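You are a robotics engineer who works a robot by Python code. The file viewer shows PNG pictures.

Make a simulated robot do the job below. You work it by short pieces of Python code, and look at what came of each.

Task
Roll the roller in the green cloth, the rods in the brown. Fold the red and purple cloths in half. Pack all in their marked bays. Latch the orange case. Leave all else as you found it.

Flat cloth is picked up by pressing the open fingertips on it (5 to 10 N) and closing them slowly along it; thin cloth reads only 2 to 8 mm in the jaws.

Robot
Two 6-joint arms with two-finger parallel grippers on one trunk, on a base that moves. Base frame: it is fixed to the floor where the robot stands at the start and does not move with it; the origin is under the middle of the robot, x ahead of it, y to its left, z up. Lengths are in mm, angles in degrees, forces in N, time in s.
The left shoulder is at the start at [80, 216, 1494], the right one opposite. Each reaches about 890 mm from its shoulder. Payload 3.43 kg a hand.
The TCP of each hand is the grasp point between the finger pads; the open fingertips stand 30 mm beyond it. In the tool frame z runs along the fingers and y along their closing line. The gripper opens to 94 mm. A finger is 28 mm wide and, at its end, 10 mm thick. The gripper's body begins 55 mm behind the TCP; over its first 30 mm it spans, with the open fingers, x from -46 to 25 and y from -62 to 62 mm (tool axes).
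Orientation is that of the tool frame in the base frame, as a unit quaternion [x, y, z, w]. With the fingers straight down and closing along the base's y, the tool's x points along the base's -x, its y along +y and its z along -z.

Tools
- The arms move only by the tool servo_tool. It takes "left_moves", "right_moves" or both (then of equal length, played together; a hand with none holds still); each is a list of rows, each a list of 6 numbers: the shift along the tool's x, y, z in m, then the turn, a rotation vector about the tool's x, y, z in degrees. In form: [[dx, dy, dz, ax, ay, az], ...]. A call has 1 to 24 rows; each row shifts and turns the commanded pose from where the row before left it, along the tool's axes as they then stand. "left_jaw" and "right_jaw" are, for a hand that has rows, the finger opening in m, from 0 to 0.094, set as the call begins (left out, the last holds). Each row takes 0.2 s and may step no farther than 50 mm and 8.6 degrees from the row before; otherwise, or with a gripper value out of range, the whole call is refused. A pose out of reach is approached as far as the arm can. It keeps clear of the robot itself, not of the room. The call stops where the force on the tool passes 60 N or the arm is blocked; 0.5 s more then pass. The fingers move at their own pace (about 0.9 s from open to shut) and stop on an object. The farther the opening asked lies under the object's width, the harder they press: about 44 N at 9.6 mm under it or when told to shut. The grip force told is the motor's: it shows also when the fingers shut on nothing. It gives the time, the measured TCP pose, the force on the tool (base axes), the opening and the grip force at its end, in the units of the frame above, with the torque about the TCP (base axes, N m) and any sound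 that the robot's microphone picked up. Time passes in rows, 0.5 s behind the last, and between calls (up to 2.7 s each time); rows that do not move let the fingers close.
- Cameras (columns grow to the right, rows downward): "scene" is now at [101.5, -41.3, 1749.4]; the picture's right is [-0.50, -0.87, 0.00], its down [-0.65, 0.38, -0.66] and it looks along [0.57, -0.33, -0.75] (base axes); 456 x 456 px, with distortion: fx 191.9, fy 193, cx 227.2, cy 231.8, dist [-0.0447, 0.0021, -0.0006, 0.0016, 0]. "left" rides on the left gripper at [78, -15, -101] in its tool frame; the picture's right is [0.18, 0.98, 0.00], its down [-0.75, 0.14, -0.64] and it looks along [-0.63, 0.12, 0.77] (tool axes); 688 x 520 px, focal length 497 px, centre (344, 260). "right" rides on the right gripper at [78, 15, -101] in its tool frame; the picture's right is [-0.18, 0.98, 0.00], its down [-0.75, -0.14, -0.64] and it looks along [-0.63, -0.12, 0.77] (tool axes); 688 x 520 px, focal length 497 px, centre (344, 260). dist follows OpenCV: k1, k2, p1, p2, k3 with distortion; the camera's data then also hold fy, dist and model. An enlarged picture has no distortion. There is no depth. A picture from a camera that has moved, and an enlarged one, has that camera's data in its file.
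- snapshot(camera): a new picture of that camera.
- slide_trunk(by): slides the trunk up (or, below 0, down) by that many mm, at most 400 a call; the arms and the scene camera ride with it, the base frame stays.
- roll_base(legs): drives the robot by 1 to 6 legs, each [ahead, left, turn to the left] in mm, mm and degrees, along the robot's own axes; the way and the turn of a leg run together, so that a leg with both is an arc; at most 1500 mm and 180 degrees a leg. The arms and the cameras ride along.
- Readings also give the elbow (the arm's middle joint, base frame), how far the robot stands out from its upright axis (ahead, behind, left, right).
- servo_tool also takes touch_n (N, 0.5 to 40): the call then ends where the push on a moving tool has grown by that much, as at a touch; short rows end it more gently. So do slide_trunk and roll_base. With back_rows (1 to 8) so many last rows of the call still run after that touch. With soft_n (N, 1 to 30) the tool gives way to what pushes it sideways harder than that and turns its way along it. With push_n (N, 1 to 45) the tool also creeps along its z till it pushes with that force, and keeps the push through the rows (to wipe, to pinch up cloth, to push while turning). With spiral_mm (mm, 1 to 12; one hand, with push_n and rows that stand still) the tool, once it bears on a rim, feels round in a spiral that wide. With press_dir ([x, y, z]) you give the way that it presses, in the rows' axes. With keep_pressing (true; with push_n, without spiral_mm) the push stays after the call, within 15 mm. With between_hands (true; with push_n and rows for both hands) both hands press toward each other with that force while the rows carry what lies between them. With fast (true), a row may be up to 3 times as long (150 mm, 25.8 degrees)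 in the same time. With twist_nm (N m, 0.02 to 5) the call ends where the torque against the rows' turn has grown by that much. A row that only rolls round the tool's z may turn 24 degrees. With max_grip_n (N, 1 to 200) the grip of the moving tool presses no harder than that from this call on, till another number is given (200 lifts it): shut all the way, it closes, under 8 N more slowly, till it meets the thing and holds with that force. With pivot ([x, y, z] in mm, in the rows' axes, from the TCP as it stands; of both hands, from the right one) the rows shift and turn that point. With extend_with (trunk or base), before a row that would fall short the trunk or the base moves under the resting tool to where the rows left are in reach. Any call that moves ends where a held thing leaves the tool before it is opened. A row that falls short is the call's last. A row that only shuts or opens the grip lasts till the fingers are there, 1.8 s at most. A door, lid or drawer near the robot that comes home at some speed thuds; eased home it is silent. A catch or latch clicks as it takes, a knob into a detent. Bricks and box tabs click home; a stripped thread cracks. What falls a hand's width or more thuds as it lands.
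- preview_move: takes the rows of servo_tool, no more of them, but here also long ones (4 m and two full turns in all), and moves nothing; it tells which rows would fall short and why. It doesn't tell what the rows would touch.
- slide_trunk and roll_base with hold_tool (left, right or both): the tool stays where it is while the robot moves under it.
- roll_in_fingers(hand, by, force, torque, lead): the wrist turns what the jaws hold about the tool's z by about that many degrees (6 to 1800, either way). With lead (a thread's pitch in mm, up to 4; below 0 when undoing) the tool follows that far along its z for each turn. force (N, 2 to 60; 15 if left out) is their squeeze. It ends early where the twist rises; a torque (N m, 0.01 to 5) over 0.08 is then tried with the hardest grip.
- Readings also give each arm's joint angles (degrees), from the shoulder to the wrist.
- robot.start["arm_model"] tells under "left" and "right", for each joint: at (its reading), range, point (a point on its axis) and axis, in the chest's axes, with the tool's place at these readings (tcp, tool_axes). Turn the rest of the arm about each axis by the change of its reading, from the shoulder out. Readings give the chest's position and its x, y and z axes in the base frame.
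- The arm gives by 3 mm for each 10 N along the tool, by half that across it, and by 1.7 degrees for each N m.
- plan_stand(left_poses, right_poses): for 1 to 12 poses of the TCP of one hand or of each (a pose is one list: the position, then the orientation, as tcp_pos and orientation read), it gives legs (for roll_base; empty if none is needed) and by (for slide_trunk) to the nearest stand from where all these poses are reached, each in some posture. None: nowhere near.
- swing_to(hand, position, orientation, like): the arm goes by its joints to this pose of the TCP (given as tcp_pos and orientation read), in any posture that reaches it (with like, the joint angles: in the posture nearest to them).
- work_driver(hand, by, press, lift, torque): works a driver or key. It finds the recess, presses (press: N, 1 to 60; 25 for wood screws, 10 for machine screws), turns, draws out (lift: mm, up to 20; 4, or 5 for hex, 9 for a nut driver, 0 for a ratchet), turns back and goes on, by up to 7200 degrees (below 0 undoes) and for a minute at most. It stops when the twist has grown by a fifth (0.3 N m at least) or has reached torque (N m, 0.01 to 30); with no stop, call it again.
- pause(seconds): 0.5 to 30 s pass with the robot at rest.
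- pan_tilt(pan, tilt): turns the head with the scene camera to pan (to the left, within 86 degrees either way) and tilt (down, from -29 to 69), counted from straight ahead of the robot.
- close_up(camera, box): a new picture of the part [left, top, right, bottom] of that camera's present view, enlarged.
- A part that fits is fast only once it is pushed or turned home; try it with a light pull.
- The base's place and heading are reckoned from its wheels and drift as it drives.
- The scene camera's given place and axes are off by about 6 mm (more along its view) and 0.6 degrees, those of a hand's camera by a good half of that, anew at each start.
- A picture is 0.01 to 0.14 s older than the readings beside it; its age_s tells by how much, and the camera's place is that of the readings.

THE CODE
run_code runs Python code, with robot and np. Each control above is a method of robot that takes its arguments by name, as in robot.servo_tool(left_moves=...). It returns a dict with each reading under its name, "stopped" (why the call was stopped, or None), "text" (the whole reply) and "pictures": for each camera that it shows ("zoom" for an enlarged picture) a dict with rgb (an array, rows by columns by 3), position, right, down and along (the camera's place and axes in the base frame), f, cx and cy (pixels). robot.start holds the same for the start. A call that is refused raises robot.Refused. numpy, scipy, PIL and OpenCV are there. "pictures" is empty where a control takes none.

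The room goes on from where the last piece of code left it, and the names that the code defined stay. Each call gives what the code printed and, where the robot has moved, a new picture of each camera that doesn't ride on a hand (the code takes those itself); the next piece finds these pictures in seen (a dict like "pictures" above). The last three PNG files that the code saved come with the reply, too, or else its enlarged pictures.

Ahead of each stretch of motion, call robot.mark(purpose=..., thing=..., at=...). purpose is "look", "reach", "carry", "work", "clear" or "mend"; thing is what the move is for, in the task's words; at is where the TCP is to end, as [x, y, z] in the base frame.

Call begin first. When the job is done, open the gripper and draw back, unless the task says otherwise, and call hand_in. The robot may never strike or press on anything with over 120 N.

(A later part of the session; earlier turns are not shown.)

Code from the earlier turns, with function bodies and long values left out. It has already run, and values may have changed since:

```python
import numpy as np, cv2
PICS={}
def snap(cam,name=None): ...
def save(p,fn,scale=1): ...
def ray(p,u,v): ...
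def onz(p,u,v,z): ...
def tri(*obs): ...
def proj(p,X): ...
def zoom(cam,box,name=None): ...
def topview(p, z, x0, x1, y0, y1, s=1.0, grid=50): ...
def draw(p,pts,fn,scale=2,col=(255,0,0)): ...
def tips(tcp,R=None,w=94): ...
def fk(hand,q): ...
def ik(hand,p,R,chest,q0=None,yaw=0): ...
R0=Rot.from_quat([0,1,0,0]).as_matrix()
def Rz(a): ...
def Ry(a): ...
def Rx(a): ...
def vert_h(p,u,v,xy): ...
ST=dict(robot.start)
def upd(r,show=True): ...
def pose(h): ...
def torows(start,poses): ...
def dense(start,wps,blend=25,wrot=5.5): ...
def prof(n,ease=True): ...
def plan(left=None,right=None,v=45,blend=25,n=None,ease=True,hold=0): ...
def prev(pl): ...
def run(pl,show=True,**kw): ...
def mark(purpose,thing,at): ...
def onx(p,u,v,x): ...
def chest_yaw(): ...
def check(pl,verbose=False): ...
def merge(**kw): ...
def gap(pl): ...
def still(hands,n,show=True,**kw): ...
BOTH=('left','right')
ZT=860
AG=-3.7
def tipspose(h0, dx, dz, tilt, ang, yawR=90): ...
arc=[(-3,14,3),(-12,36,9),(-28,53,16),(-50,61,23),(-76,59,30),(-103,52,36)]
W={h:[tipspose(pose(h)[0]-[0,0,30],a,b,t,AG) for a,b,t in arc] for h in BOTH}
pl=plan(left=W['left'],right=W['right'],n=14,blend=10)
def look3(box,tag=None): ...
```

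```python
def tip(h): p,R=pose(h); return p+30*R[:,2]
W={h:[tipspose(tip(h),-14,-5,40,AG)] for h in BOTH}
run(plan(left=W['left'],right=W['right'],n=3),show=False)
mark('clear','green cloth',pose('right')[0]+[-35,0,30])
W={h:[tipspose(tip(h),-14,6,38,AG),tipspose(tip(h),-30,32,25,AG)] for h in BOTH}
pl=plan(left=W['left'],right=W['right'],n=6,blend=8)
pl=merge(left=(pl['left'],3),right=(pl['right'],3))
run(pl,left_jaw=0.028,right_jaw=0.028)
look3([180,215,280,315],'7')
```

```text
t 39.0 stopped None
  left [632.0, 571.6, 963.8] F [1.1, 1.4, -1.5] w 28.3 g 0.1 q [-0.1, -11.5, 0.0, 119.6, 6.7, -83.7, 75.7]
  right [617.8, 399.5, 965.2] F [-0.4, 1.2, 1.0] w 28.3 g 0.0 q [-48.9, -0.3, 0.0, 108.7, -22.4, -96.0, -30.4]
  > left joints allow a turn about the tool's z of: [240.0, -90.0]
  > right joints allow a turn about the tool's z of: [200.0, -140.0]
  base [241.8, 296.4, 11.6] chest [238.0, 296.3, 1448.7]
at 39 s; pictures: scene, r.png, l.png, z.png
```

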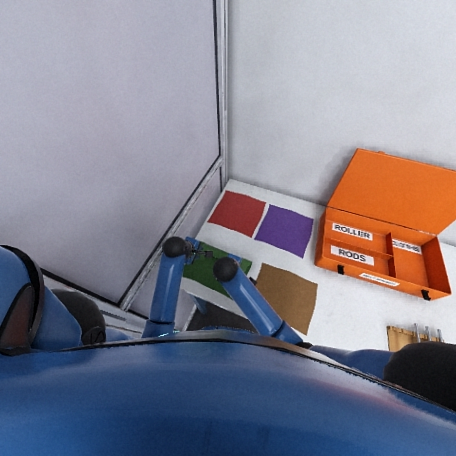

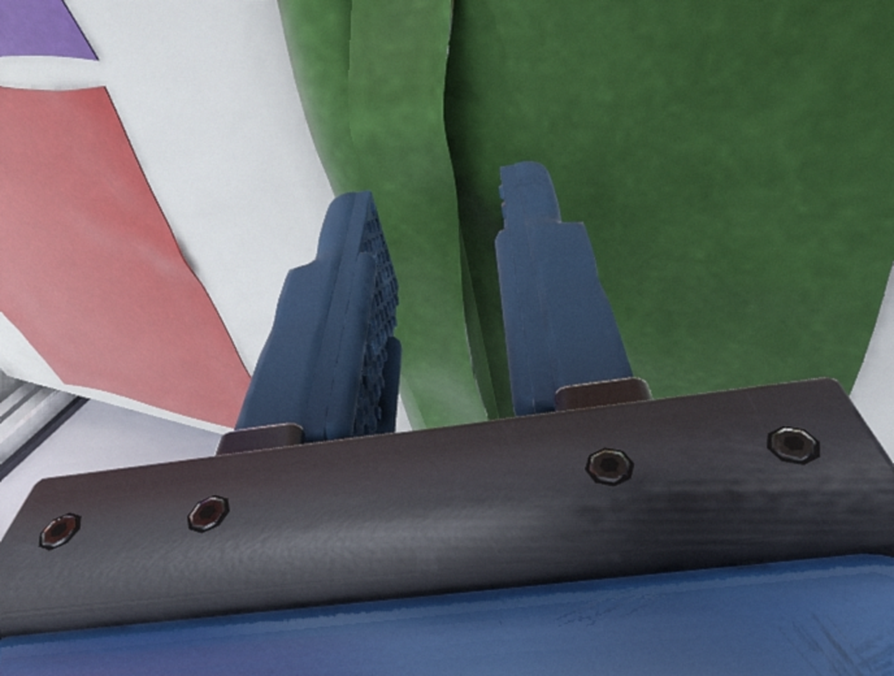

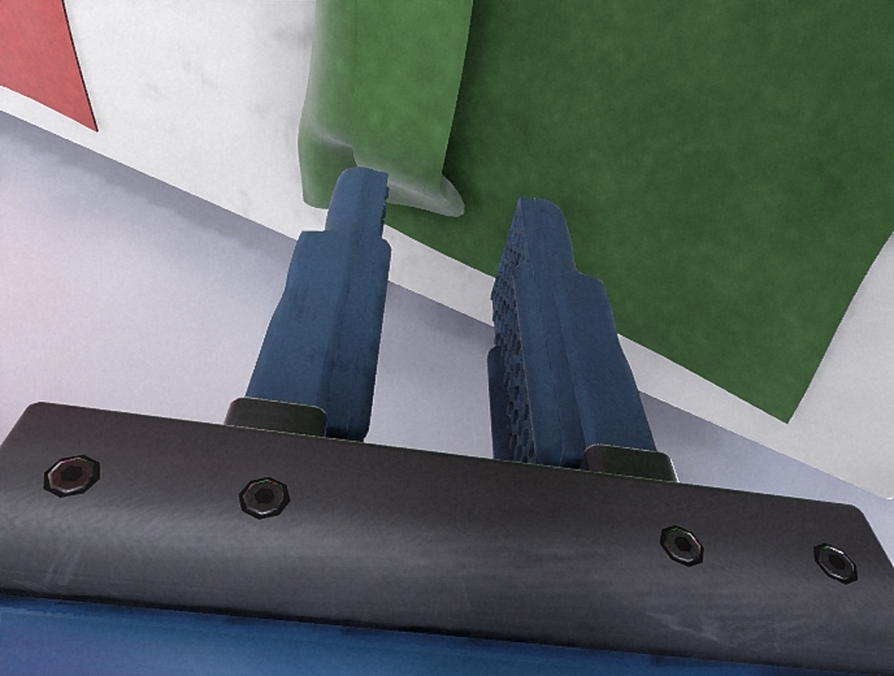

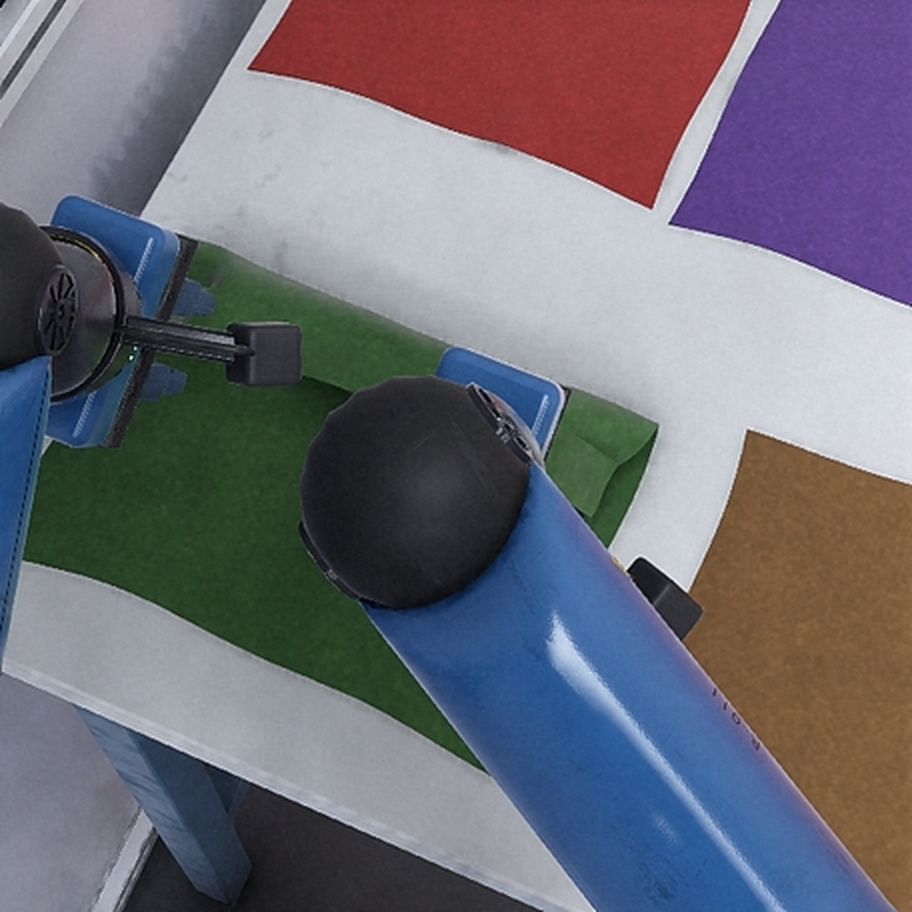

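```python
def tangent_axis(p,u,v,zc,r,ang,side):
    # centre of a level cylinder (axis across the cloth axis ang) whose outline passes pixel u,v; side=+1: far outline
    o,d=ray(p,u,v); ex=Rz(ang)[:,0]
    o2=np.array([o@ex,o[2]]); d2=np.array([d@ex,d[2]]); n=np.linalg.norm(d2); d2/=n
    xh=o2[0]+d2[0]*(zc-o2[1])/d2[1]; xc=xh-side*r/abs(d2[1])
    t=(np.array([xc,zc])-o2)@d2/n; P=o+t*d
    C=P+ex*(xc-P@ex); C[2]=zc; return C
l7,r7,z7=PICS['l7'],PICS['r7'],PICS['z7']
for p,u,v in ((l7,317/1.3,20/1.3),(l7,305/1.3,100/1.3),(r7,333/1.3,195/1.3),(r7,408/1.3,420/1.3),(z7,300/2,285/2),(z7,430/2,338/2)):
    print(tangent_axis(p,u,v,882,22.5,AG,1))
for z in (870,880,890,900): print(z,'fold edge l',onz(l7,465/1.3,50/1.3,z),'scene',onz(z7,325/2,383/2,z), 'r',onz(r7,470/1.3,340/1.3,z))
print('hem l',onz(l7,352/1.3,60/1.3,904))
RLr=Rz(AG)@R0
for x in (715,600,500):
    q,e,pts=ik('left',[x,480,937],RLr,ST['chest position'],ST['left_joint angles'],chest_yaw()); print(q.round(),e,pts[3].round())
```

```text
[690.  543.6 882. ]
[694.1 567.  882. ]
[680.2 409.9 882. ]
[688.3 522.4 882. ]
[687.4 532.8 882. ]
[681.3 458.8 882. ]
870 fold edge l [672.7 546.6 870. ] scene [669.  503.5 870. ] r [679.  493.9 870. ]
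880 fold edge l [668.8 544.  880. ] scene [664.9 501.3 880. ] r [672.2 484.5 880. ]
890 fold edge l [664.8 541.3 890. ] scene [660.9 499.2 890. ] r [665.4 475.  890. ]
900 fold edge l [660.9 538.7 900. ] scene [656.8 497.  900. ] r [658.7 465.6 900. ]
hem l [691.2 547.4 904. ]
[ -17.   14.    0.   88.   -0. -103.    2.] 1.3428841633580007e-13 [ 399.  511. 1107.]
[ -19.   -3.    0.  110.   -0. -107.    4.] 7.812827912103875e-12 [ 288.  522. 1085.]
[ -22.  -19.    0.  124.   -0. -105.    7.] 1.81119382354408e-13 [ 189.  540. 1095.]
at 39 s; pictures: none, as the robot has not moved
```

```python
RLr=Rz(-4)@R0
def stroke_pts(xc,yc,ang,d_flat,phi0,phi1,r,ztop,n):
    # fingertip path (TCP) for one rolling stroke toward the robot; returns list of positions and the roll's travel
    ex=Rz(ang)[:,0]; a0=np.radians(phi0)*r; a1=np.radians(phi1)*r; D=a0+d_flat+a1; out=[]
    for d in np.linspace(0,D,n+1):
        if d<a0: ph=(a0-d)/r; off=d_flat/2+r*np.sin(ph); z=-r*(1-np.cos(ph))
        elif d<a0+d_flat: off=d_flat/2-(d-a0); z=0
        else: ph=(d-a0-d_flat)/r; off=-d_flat/2-r*np.sin(ph); z=-r*(1-np.cos(ph))
        out.append(np.array([xc,yc,ztop+30+z])+ex*(off-d))
    return out,D
pts,D=stroke_pts(685,478,-4,26,25,25,22,904,12); print(D,pts[0],pts[-1])
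pr=plan(right=[([709,190,990],Rz(14.6)@R0)],v=42)['right']
pL=plan(left=[(pts[0]+[-5,8,22],RLr),(pts[0]+[0,0,7],RLr)],v=44,blend=12)['left']
pl=merge(right=(pr,0),left=(pL,1)); check(pl); print(gap(pl)); prev(pl)
for a,b in zip(pl['left'],pl['right']): print((a[0]+30*a[1][:,2]).round(),b[0].round())
```

```text
45.198621771937624 [707.2 476.4 931.9] [617.7 482.7 931.9]
right 11 [709. 190. 990.] [  -3.    3.    0.  113.    0. -115.   -0.] 2.9
right 12 [709. 190. 990.] [  -3.    3.    0.  113.    0. -115.   -0.] 2.9
right 13 [709. 190. 990.] [  -3.    3.    0.  113.    0. -115.   -0.] 2.9
right 14 [709. 190. 990.] [  -3.    3.    0.  113.    0. -115.   -0.] 2.9
right rows 15 ik worst 2.9 elbow min z 1086 end q [  -3.    3.    0.  113.    0. -115.   -0.]
left rows 15 ik worst 0.0 elbow min z 1085 end q [ -18.   13.    0.   90.   -0. -104.    2.]
106
right hand would fall short: row 12 (row 12: joint 5 at its end (1 is at the shoulder); short by 8.0 mm and 3.0 degrees; the last pose is in reach with the trunk moved by 50.0 mm; with extend_with the robot looks for a place from which the rows are in reach)
[645. 571. 937.] [622. 389. 966.]
[647. 566. 936.] [631. 369. 969.]
[652. 559. 935.] [640. 350. 971.]
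[657. 551. 934.] [648. 330. 973.]
[662. 543. 933.] [657. 310. 976.]
[666. 536. 931.] [665. 291. 978.]
[671. 529. 930.] [674. 271. 980.]
[675. 522. 929.] [682. 252. 983.]
[680. 515. 928.] [691. 232. 985.]
[684. 508. 927.] [699. 213. 987.]
[689. 502. 926.] [706. 198. 989.]
[694. 495. 925.] [709. 190. 990.]
[699. 489. 925.] [709. 190. 990.]
[703. 483. 921.] [709. 190. 990.]
[707. 476. 909.] [709. 190. 990.]
at 39 s; pictures: scene
```

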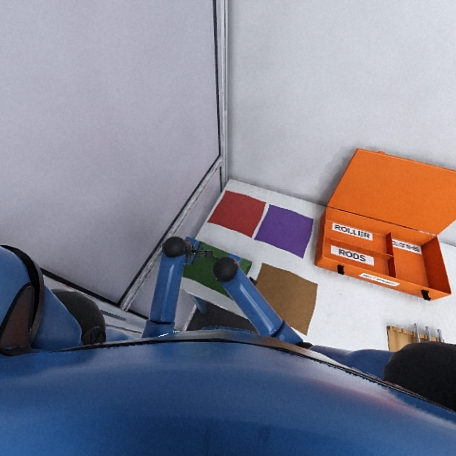

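```python
pr=plan(right=[([709,190,968],Rz(14.6)@R0)],v=42)['right']
pl=merge(right=(pr,0),left=(pL,1)); check(pl)
mark('reach','roller',pts[0])
run(pl,left_jaw=0.094,right_jaw=0.036)
save(snap('left','l8'),'l.png',1.3); save(zoom('scene',[180,215,280,315],'z8'),'z.png',2)
```

```text
right rows 15 ik worst 0.0 elbow min z 1085 end q [  -3.    2.    0.  110.    0. -112.   -0.]
left rows 15 ik worst 0.0 elbow min z 1085 end q [ -18.   13.    0.   90.   -0. -104.    2.]
t 42.5 stopped None
  left [707.6, 476.1, 938.7] F [1.2, 0.2, 0.2] w 94.0 g 0.1 q [-17.9, 13.5, 0.0, 90.2, -0.3, -103.8, 2.3]
  right [708.9, 189.3, 969.1] F [-0.1, 1.5, 0.9] w 36.2 g 0.1 q [-2.8, 2.4, 0.0, 109.9, -0.3, -112.2, -0.4]
  > left joints allow a turn about the tool's z of: [170.0, -170.0]
  > right joints allow a turn about the tool's z of: [170.0, -170.0]
  base [241.8, 296.4, 11.6] chest [238.0, 296.1, 1448.7]
at 42 s; pictures: scene, l.png, z.png
```

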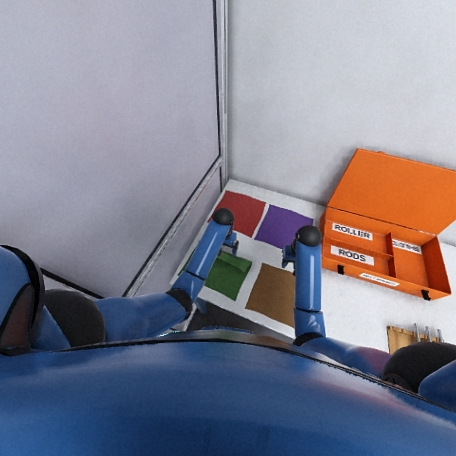

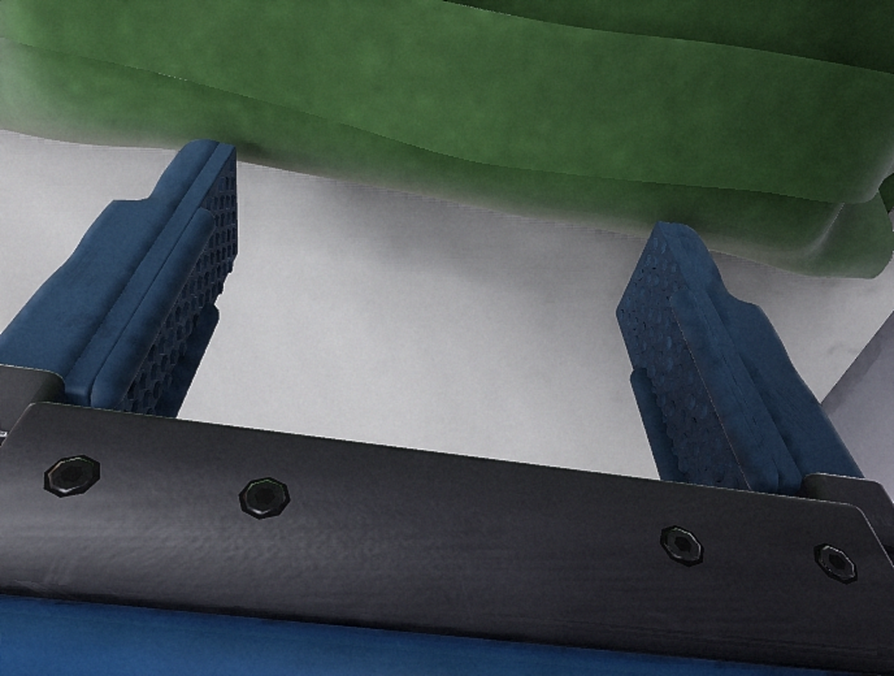

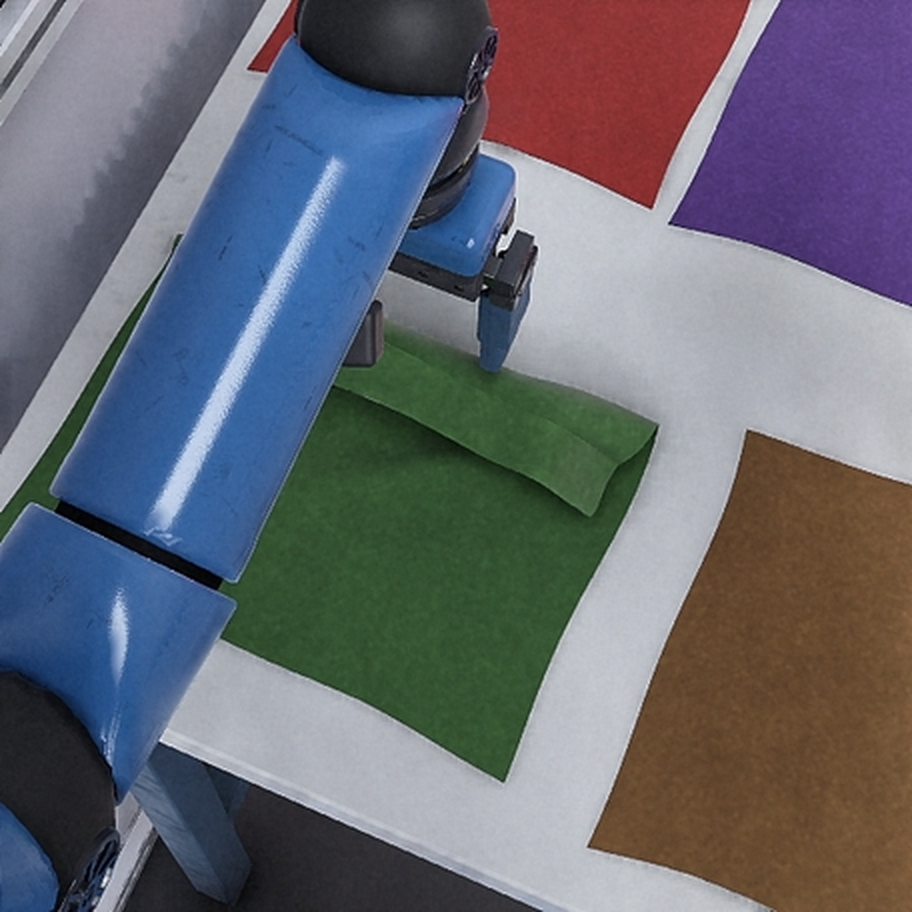

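```python
l8=PICS['l8']
for u,v in ((330,178),(450,196),(600,217)): print(tangent_axis(l8,u/1.3,v/1.3,882,21.5,-4,1))
mark('work','roller',pts[-1])
run(plan(left=[(pts[0]+[-3,0,0],RLr)],n=2),show=False)
still(['left'],3,push_n=5)
```

```text
[684.4 447.8 882. ]
[685.9 477.8 882. ]
[687.4 516.9 882. ]
t 44.2 stopped None
  left [704.9, 476.7, 931.4] F [1.2, -0.1, 4.5] w 94.0 g 0.1 q [-17.7, 12.8, 0.0, 89.7, 0.1, -102.4, 2.2]
  right [708.5, 189.2, 969.1] F [-0.1, 1.5, 0.9] w 36.2 g 0.1 q [-2.8, 2.4, 0.0, 109.8, -0.3, -112.1, -0.4]
  > left joints allow a turn about the tool's z of: [170.0, -170.0]
  base [241.8, 296.4, 11.6] chest [237.2, 296.0, 1448.8]
at 45 s; pictures: scene
```

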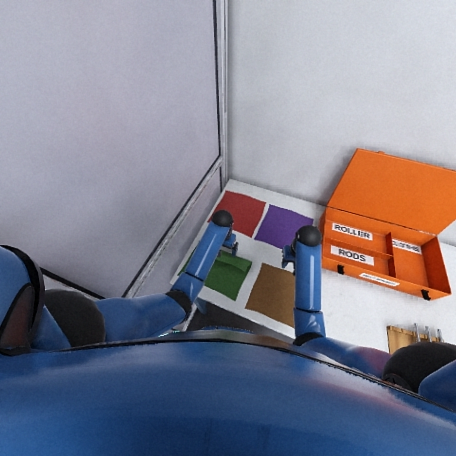

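```python
def do_stroke(h,xc,yc,ang,R,ztop,r,phi0,phi1,n=12,push=5,flat=26):
    pts,D=stroke_pts(xc,yc,ang,flat,phi0,phi1,r,ztop,n)
    off=pose(h)[0]-pts[0]
    return run({h:[(p+off,R) for p in pts[1:]]},push_n=push),D
r,D=do_stroke('left',686,478,-4,RLr,903,21.5,17,25); print(D)
save(snap('left','l9'),'l.png',1.3); save(zoom('scene',[180,215,280,315],'z9'),'z.png',2)
```

```text
t 50.5 stopped None
  left [620.7, 483.0, 927.2] F [1.0, 0.5, -0.1] w 94.0 g 0.1 q [-18.1, -0.6, 0.0, 105.5, 0.2, -104.8, 2.7]
  right [708.6, 189.4, 969.2] F [-0.1, 1.4, 1.0] w 36.2 g 0.0 q [-2.8, 2.4, 0.0, 109.8, -0.3, -112.1, -0.4]
  > left joints allow a turn about the tool's z of: [170.0, -170.0]
  base [241.8, 296.4, 11.6] chest [237.4, 296.2, 1448.7]
41.76032314550879
at 51 s; pictures: scene, l.png, z.png
```

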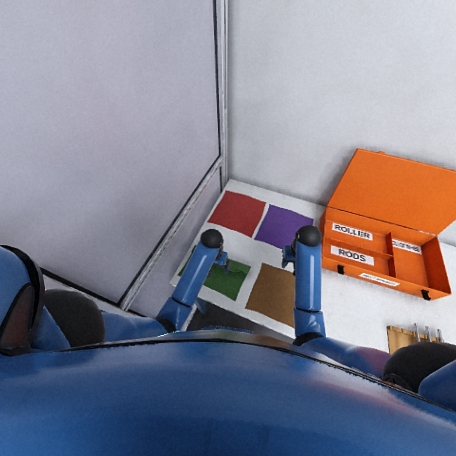

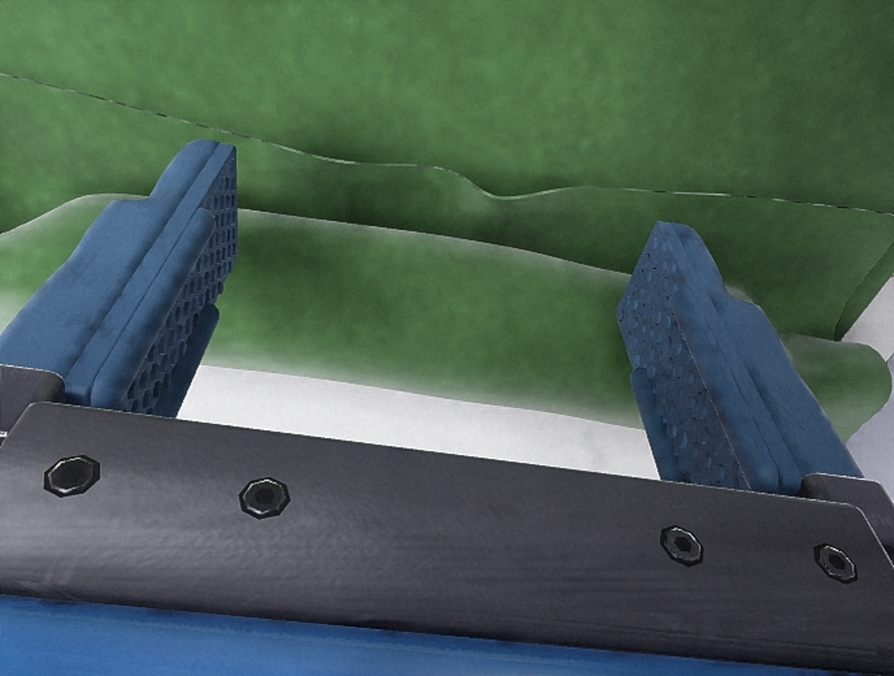

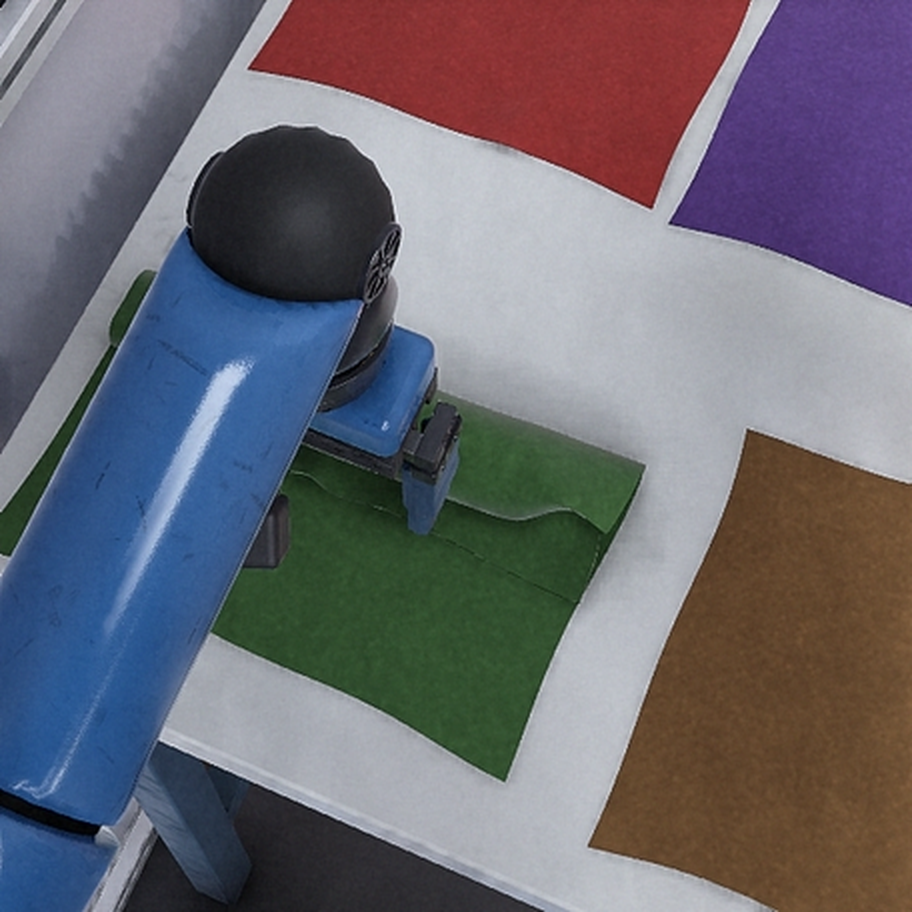

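```python
l9=PICS['l9']
for u,v in ((220,367),(450,396),(620,423)): print('far',tangent_axis(l9,u/1.3,v/1.3,883,21.5,-4,1))
for u,v in ((260,212),(450,238),(620,272)): print('near',tangent_axis(l9,u/1.3,v/1.3,883,21.5,-4,-1))
print('hem',onz(l9,400/1.3,163/1.3,863))
save(topview(PICS['z9'],ZT+2,460,860,300,700,2,20),'t.png')
```

```text
far [652.1 427.2 883. ]
far [655.6 490.7 883. ]
far [660.7 541.5 883. ]
near [651.8 432.  883. ]
near [653.7 484.  883. ]
near [659.2 534.3 883. ]
hem [619.  469.7 863. ]
at 51 s; pictures: t.png
```

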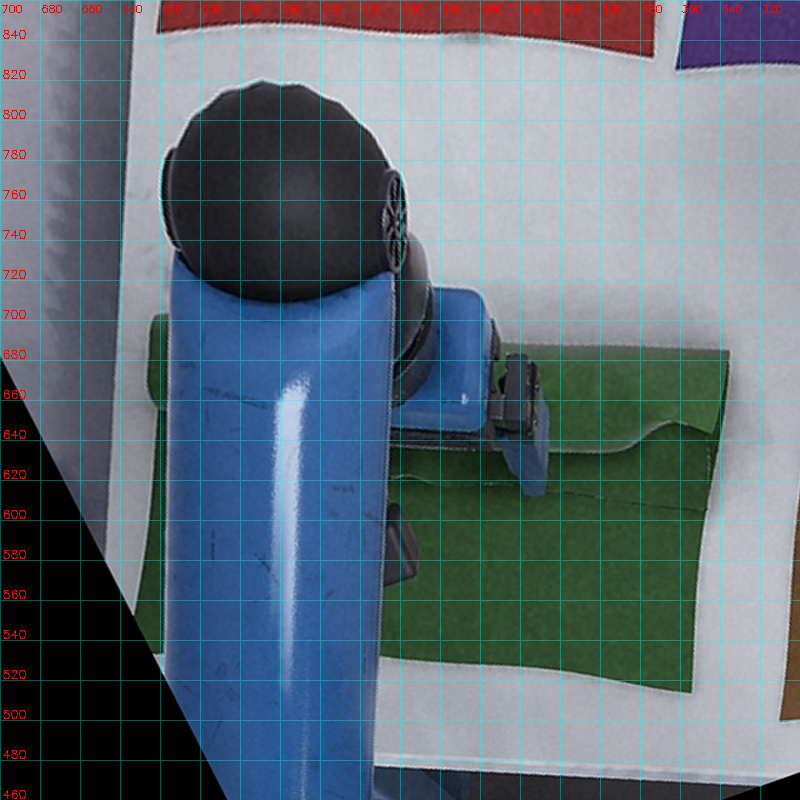

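```python
def restroke(h,xc,yc,ang,R,ztop,r,phi0,phi1,n=10,push=6,flat=24,lift=10):
    pts,D=stroke_pts(xc,yc,ang,flat,phi0,phi1,r,ztop,n)
    p0=pose(h)[0]; top=ztop+30+lift
    mark('work','roller' if r>15 else 'rods',pts[-1])
    run(plan(**{h:[([p0[0]-2,p0[1],top],R),([pts[0][0]+3,pts[0][1],top],R),(pts[0]+[0,0,-0.5],R)]},n=6,blend=8),show=False)
    off=pose(h)[0]-pts[0]; off[:2]=0
    print('start',pose(h)[0],ST[h+'_force'])
    r_=run({h:[(pts[0]+off,R)]+[(p+off,R) for p in pts[1:]]},push_n=push)
    return D
def axis_from(p,far,near,zc=883,r=22,s=1.3):
    for u,v in far: print('far',tangent_axis(p,u/s,v/s,zc,r,-4,1))
    for u,v in near: print('near',tangent_axis(p,u/s,v/s,zc,r,-4,-1))
print(restroke('left',655,480,-4,RLr,903.5,22,25,15))
save(snap('left','l10'),'l.png',1.3); save(zoom('scene',[180,215,280,315],'z10'),'z.png',2)
```

```text
start [677.  477.5 931.4] [0.6, 0.2, 2.5]
t 55.1 stopped None
  left [596.7, 483.9, 932.1] F [-0.4, -0.5, 5.8] w 94.0 g 0.0 q [-18.5, -4.0, 0.0, 110.1, -0.1, -106.1, 3.1]
  right [708.2, 189.2, 969.2] F [-0.2, 1.4, 1.0] w 36.2 g 0.1 q [-2.8, 2.4, 0.0, 109.8, -0.3, -112.1, -0.4]
  > left joints allow a turn about the tool's z of: [170.0, -170.0]
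  base [241.8, 296.4, 11.6] chest [236.9, 296.0, 1448.7]
39.3588974175501
at 57 s; pictures: scene, l.png, z.png
```

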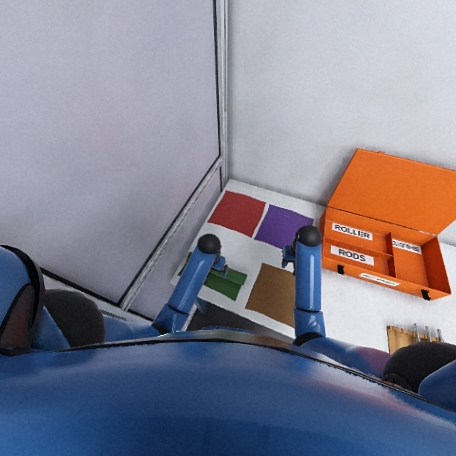

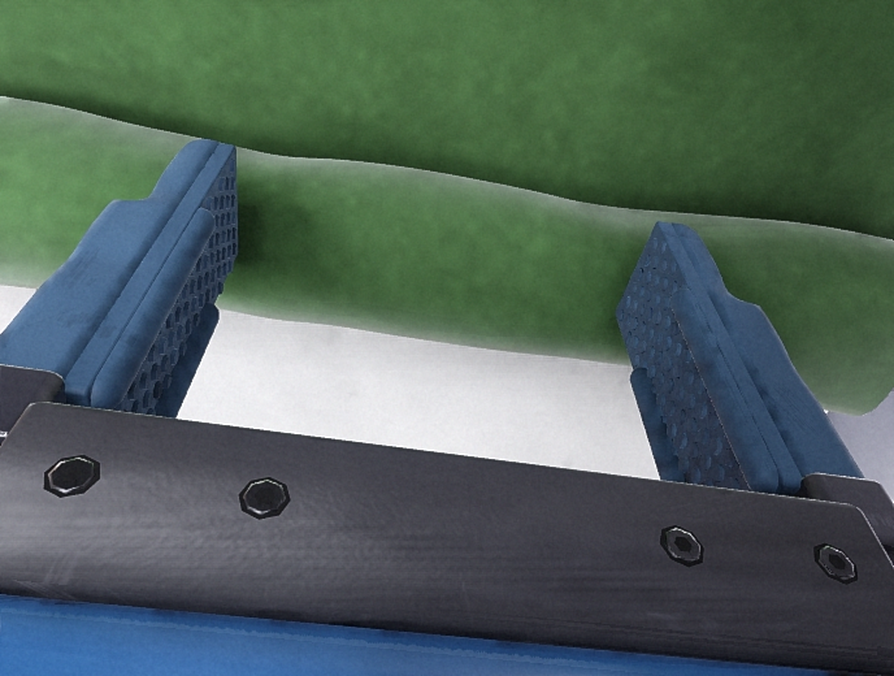

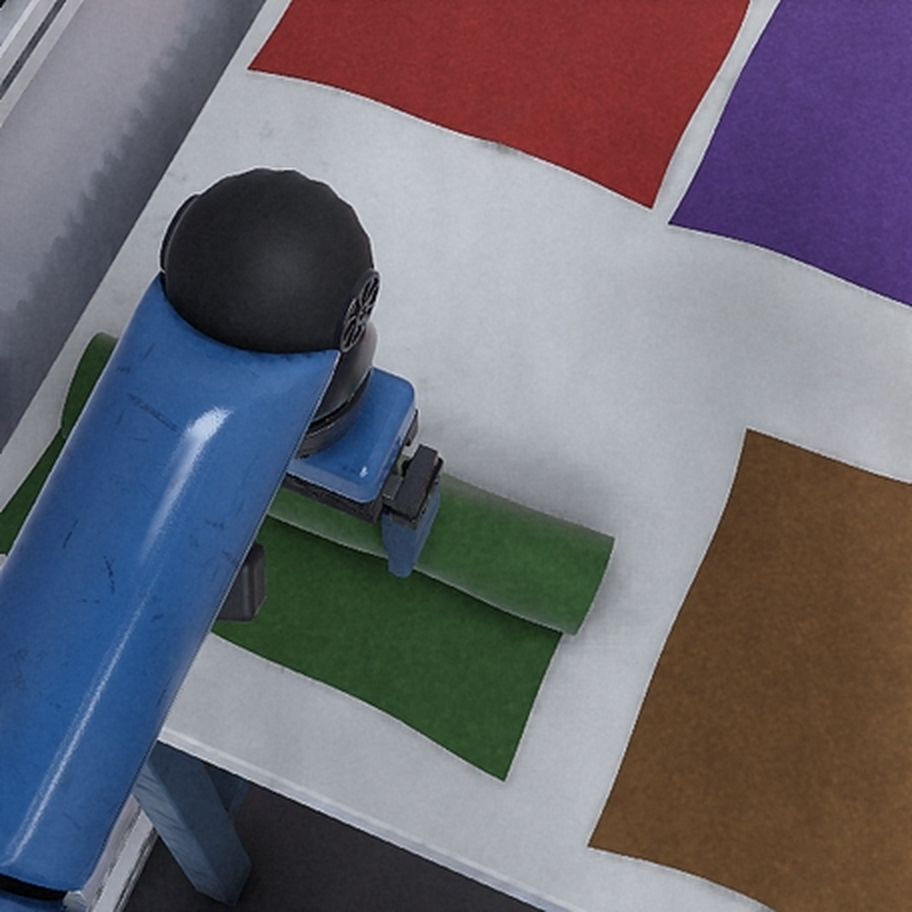

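```python
axis_from(PICS['l10'],[(240,310),(450,342),(610,361)],[(280,156),(450,173),(620,207)])
cs=[tangent_axis(PICS['l10'],u/1.3,v/1.3,883,22,-4,s) for u,v,s in ((450,342,1),(450,173,-1))]
xc=np.mean([c[0] for c in cs]); print(xc)
print(restroke('left',xc,483,-4,RLr,903.5,22,28,18))
save(snap('left','l11'),'l.png',1.3); save(zoom('scene',[180,215,280,315],'z11'),'z.png',2)
```

```text
far [610.7 433.6 883. ]
far [615.3 490.  883. ]
far [617.1 535.7 883. ]
near [614.  438.4 883. ]
near [613.6 482.9 883. ]
near [618.1 530.5 883. ]
614.4611580295874
start [637.8 481.7 928.3] [-0.1, -0.3, 1.8]
t 61.5 stopped None
  left [554.6, 486.8, 933.6] F [2.5, -2.4, 9.0] w 94.0 g 0.1 q [-18.9, -11.1, 0.0, 117.2, 0.0, -105.4, 2.9]
  right [708.2, 188.9, 969.2] F [-0.3, 1.3, 1.1] w 36.2 g 0.1 q [-2.8, 2.4, 0.0, 109.8, -0.3, -112.1, -0.4]
  > left joints allow a turn about the tool's z of: [170.0, -170.0]
  base [241.8, 296.3, 11.6] chest [236.9, 295.5, 1448.7]
41.66273203018261
at 61 s; pictures: scene, l.png, z.png
```

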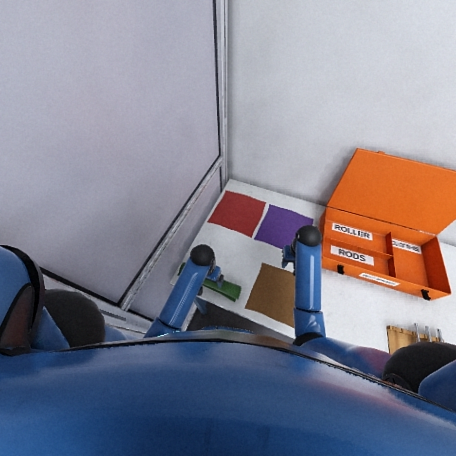

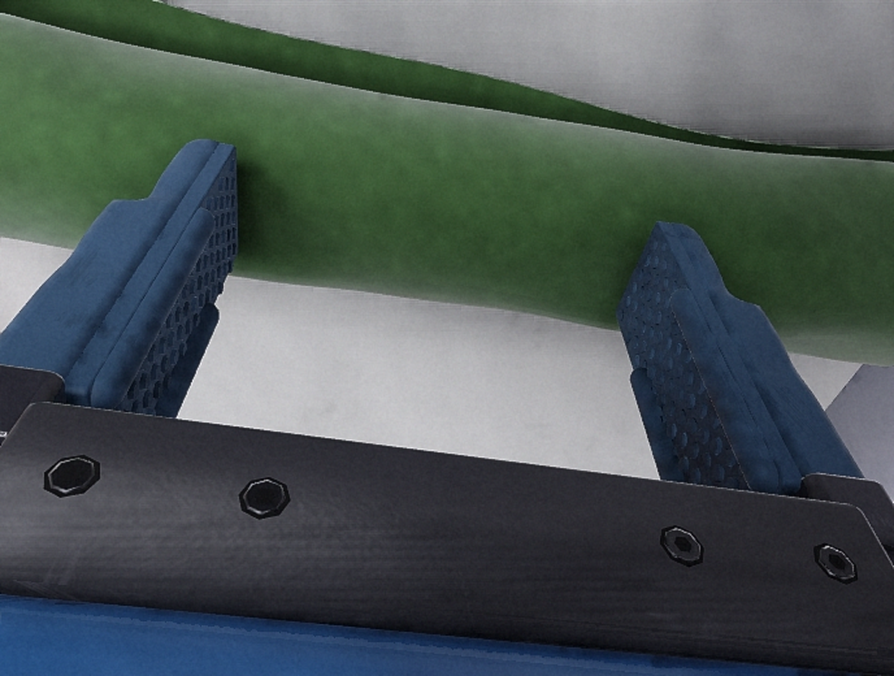

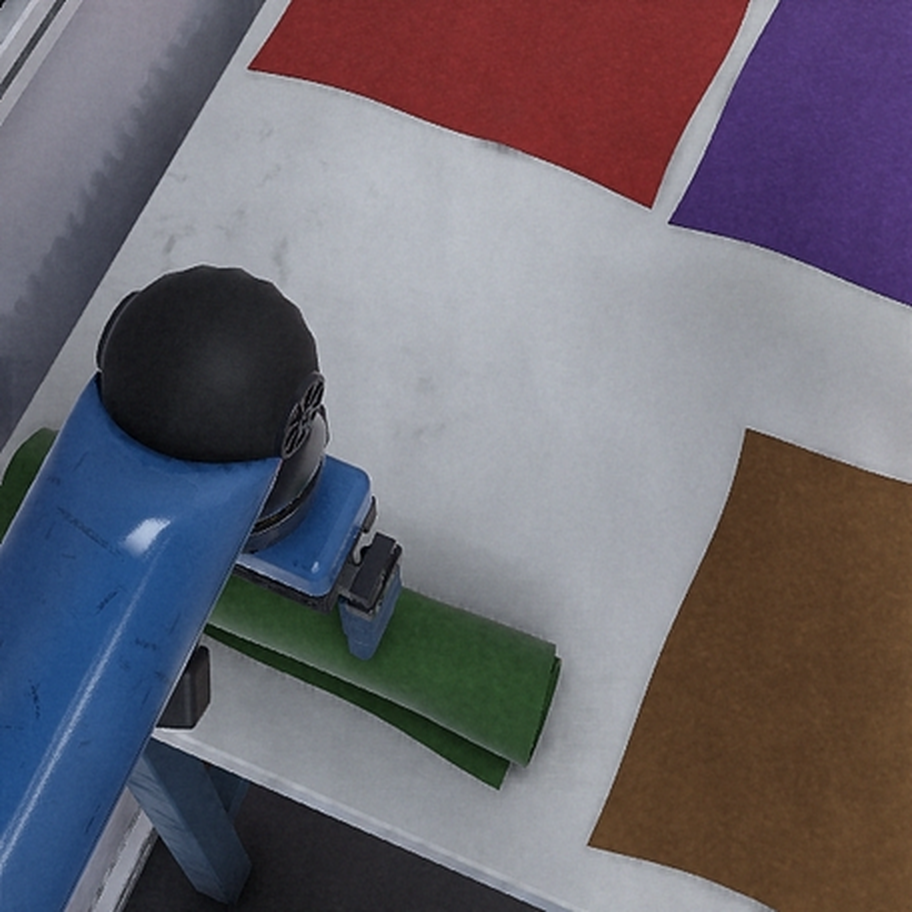

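```python
l11=PICS['l11']
axis_from(l11,[(240,277),(450,303),(610,329)],[(280,75),(450,104),(620,130)],zc=884,r=23)
for u,v in ((240,20),(450,66),(650,122)): print('hem',onz(l11,u/1.3,v/1.3,861))
save(topview(PICS['z11'],ZT+2,440,700,300,700,2.5,20),'t.png')
```

```text
far [557.1 436.9 884. ]
far [559.5 491.1 884. ]
far [563.6 535.4 884. ]
near [552.6 442.6 884. ]
near [555.1 483.5 884. ]
near [557.1 526.5 884. ]
hem [524.2 431.8 861. ]
hem [529.5 484.5 861. ]
hem [538.3 540.3 861. ]
at 61 s; pictures: t.png
```

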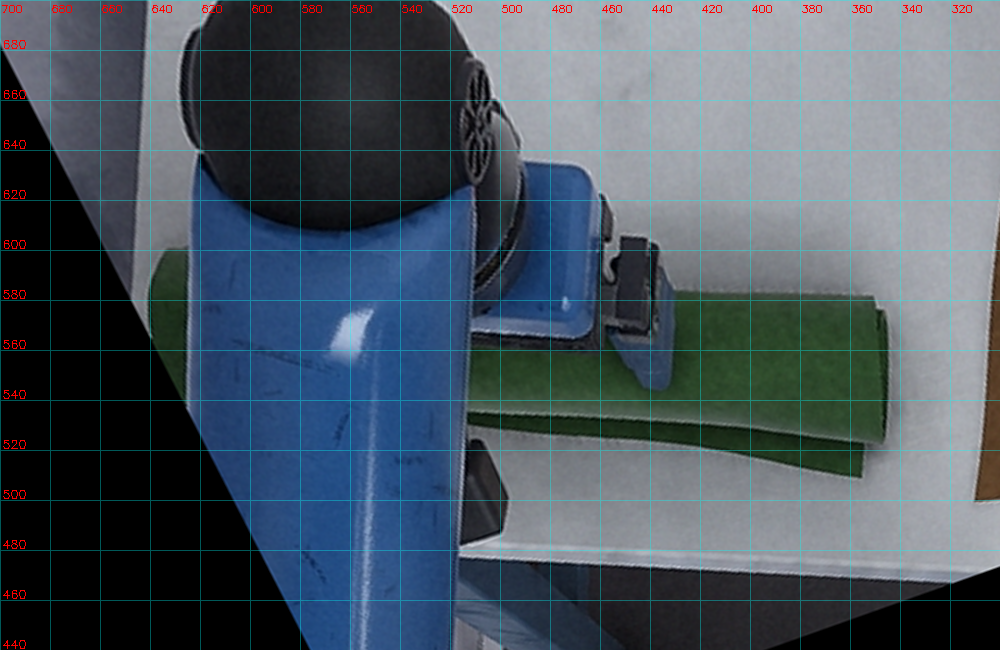

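```python
p0=pose('left')[0]; ex=Rz(-4)[:,0]
ps=[p0-ex*d+[0,0,z] for d,z in ((5,0),(11,0),(17,0),(23,0),(29,-0.2),(34,-0.7),(38,-1.2))]
mark('work','roller',ps[-1])
run({'left':[(p,RLr) for p in ps]},push_n=6)
p0=pose('left')[0]
mark('clear','roller',p0+[40,0,35])
run(plan(left=[(p0+[0,0,18],RLr),(p0+[40,0,35],RLr)],n=5,blend=10))
save(snap('left','l12'),'l.png',1.3); save(zoom('scene',[165,225,265,325],'z12'),'z.png',2)
```

```text
t 63.2 stopped None
  left [516.1, 490.0, 932.9] F [-0.1, -1.4, 5.8] w 94.0 g 0.0 q [-19.4, -16.8, 0.0, 121.9, -0.1, -105.2, 3.9]
  right [708.3, 189.3, 969.3] F [-0.3, 1.4, 1.1] w 36.2 g 0.1 q [-2.8, 2.4, 0.0, 109.8, -0.3, -112.1, -0.4]
  > left joints allow a turn about the tool's z of: [170.0, -160.0]
  base [241.8, 296.4, 11.6] chest [236.9, 295.9, 1448.7]
t 64.9 stopped None
  left [556.3, 490.3, 965.4] F [0.4, 1.7, -0.6] w 94.0 g 0.1 q [-18.2, -9.2, 0.0, 121.3, 0.0, -112.6, 2.7]
  right [708.7, 189.4, 969.1] F [-0.3, 1.3, 1.0] w 36.2 g 0.1 q [-2.8, 2.4, 0.0, 109.8, -0.3, -112.1, -0.4]
  > left joints allow a turn about the tool's z of: [170.0, -170.0]
  base [241.8, 296.4, 11.6] chest [237.6, 296.1, 1448.7]
at 66 s; pictures: scene, l.png, z.png
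```

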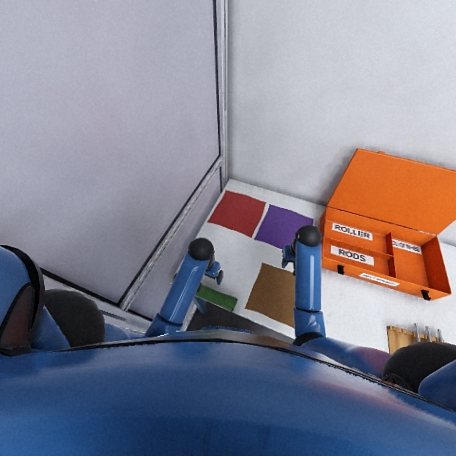

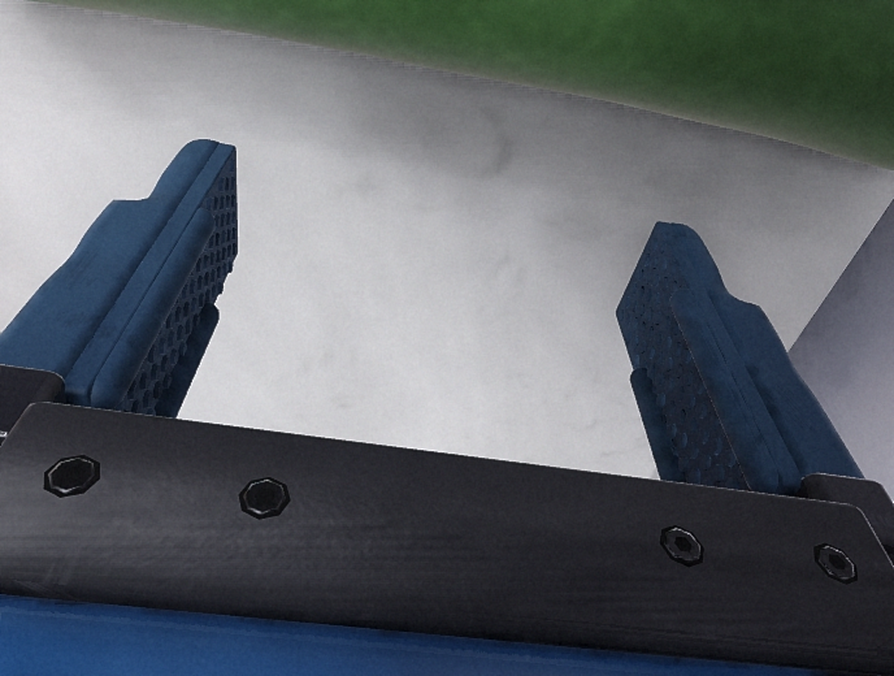

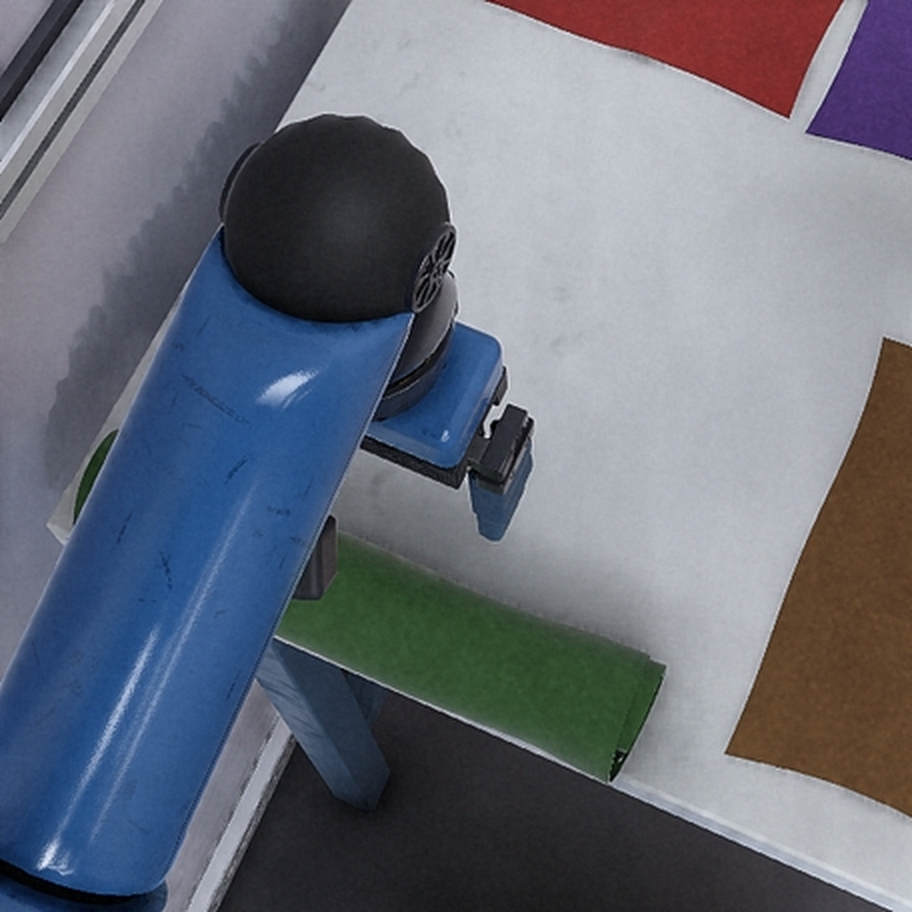

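```python
z=zoom('scene',[170,260,250,340],'z13'); save(z,'z.png',2)
l=snap('left','l13')
save(np.vstack([topview(PICS['z12'],884,440,600,300,700,2.5,20),topview(z,884,440,600,300,700,2.5,20)]),'t.png')
axis_from(PICS['l12'],[(240,32),(450,72),(750,132)],[],zc=884,r=24)
print(np.abs(l['rgb'].astype(int)-PICS['l12']['rgb']).mean())
save(l,'l.png',1.3)
```

```text
far [505.7 436.  884. ]
far [509.3 489.9 884. ]
far [515.7 574.9 884. ]
9.603776274597495
at 66 s; pictures: z.png, t.png, l.png
```

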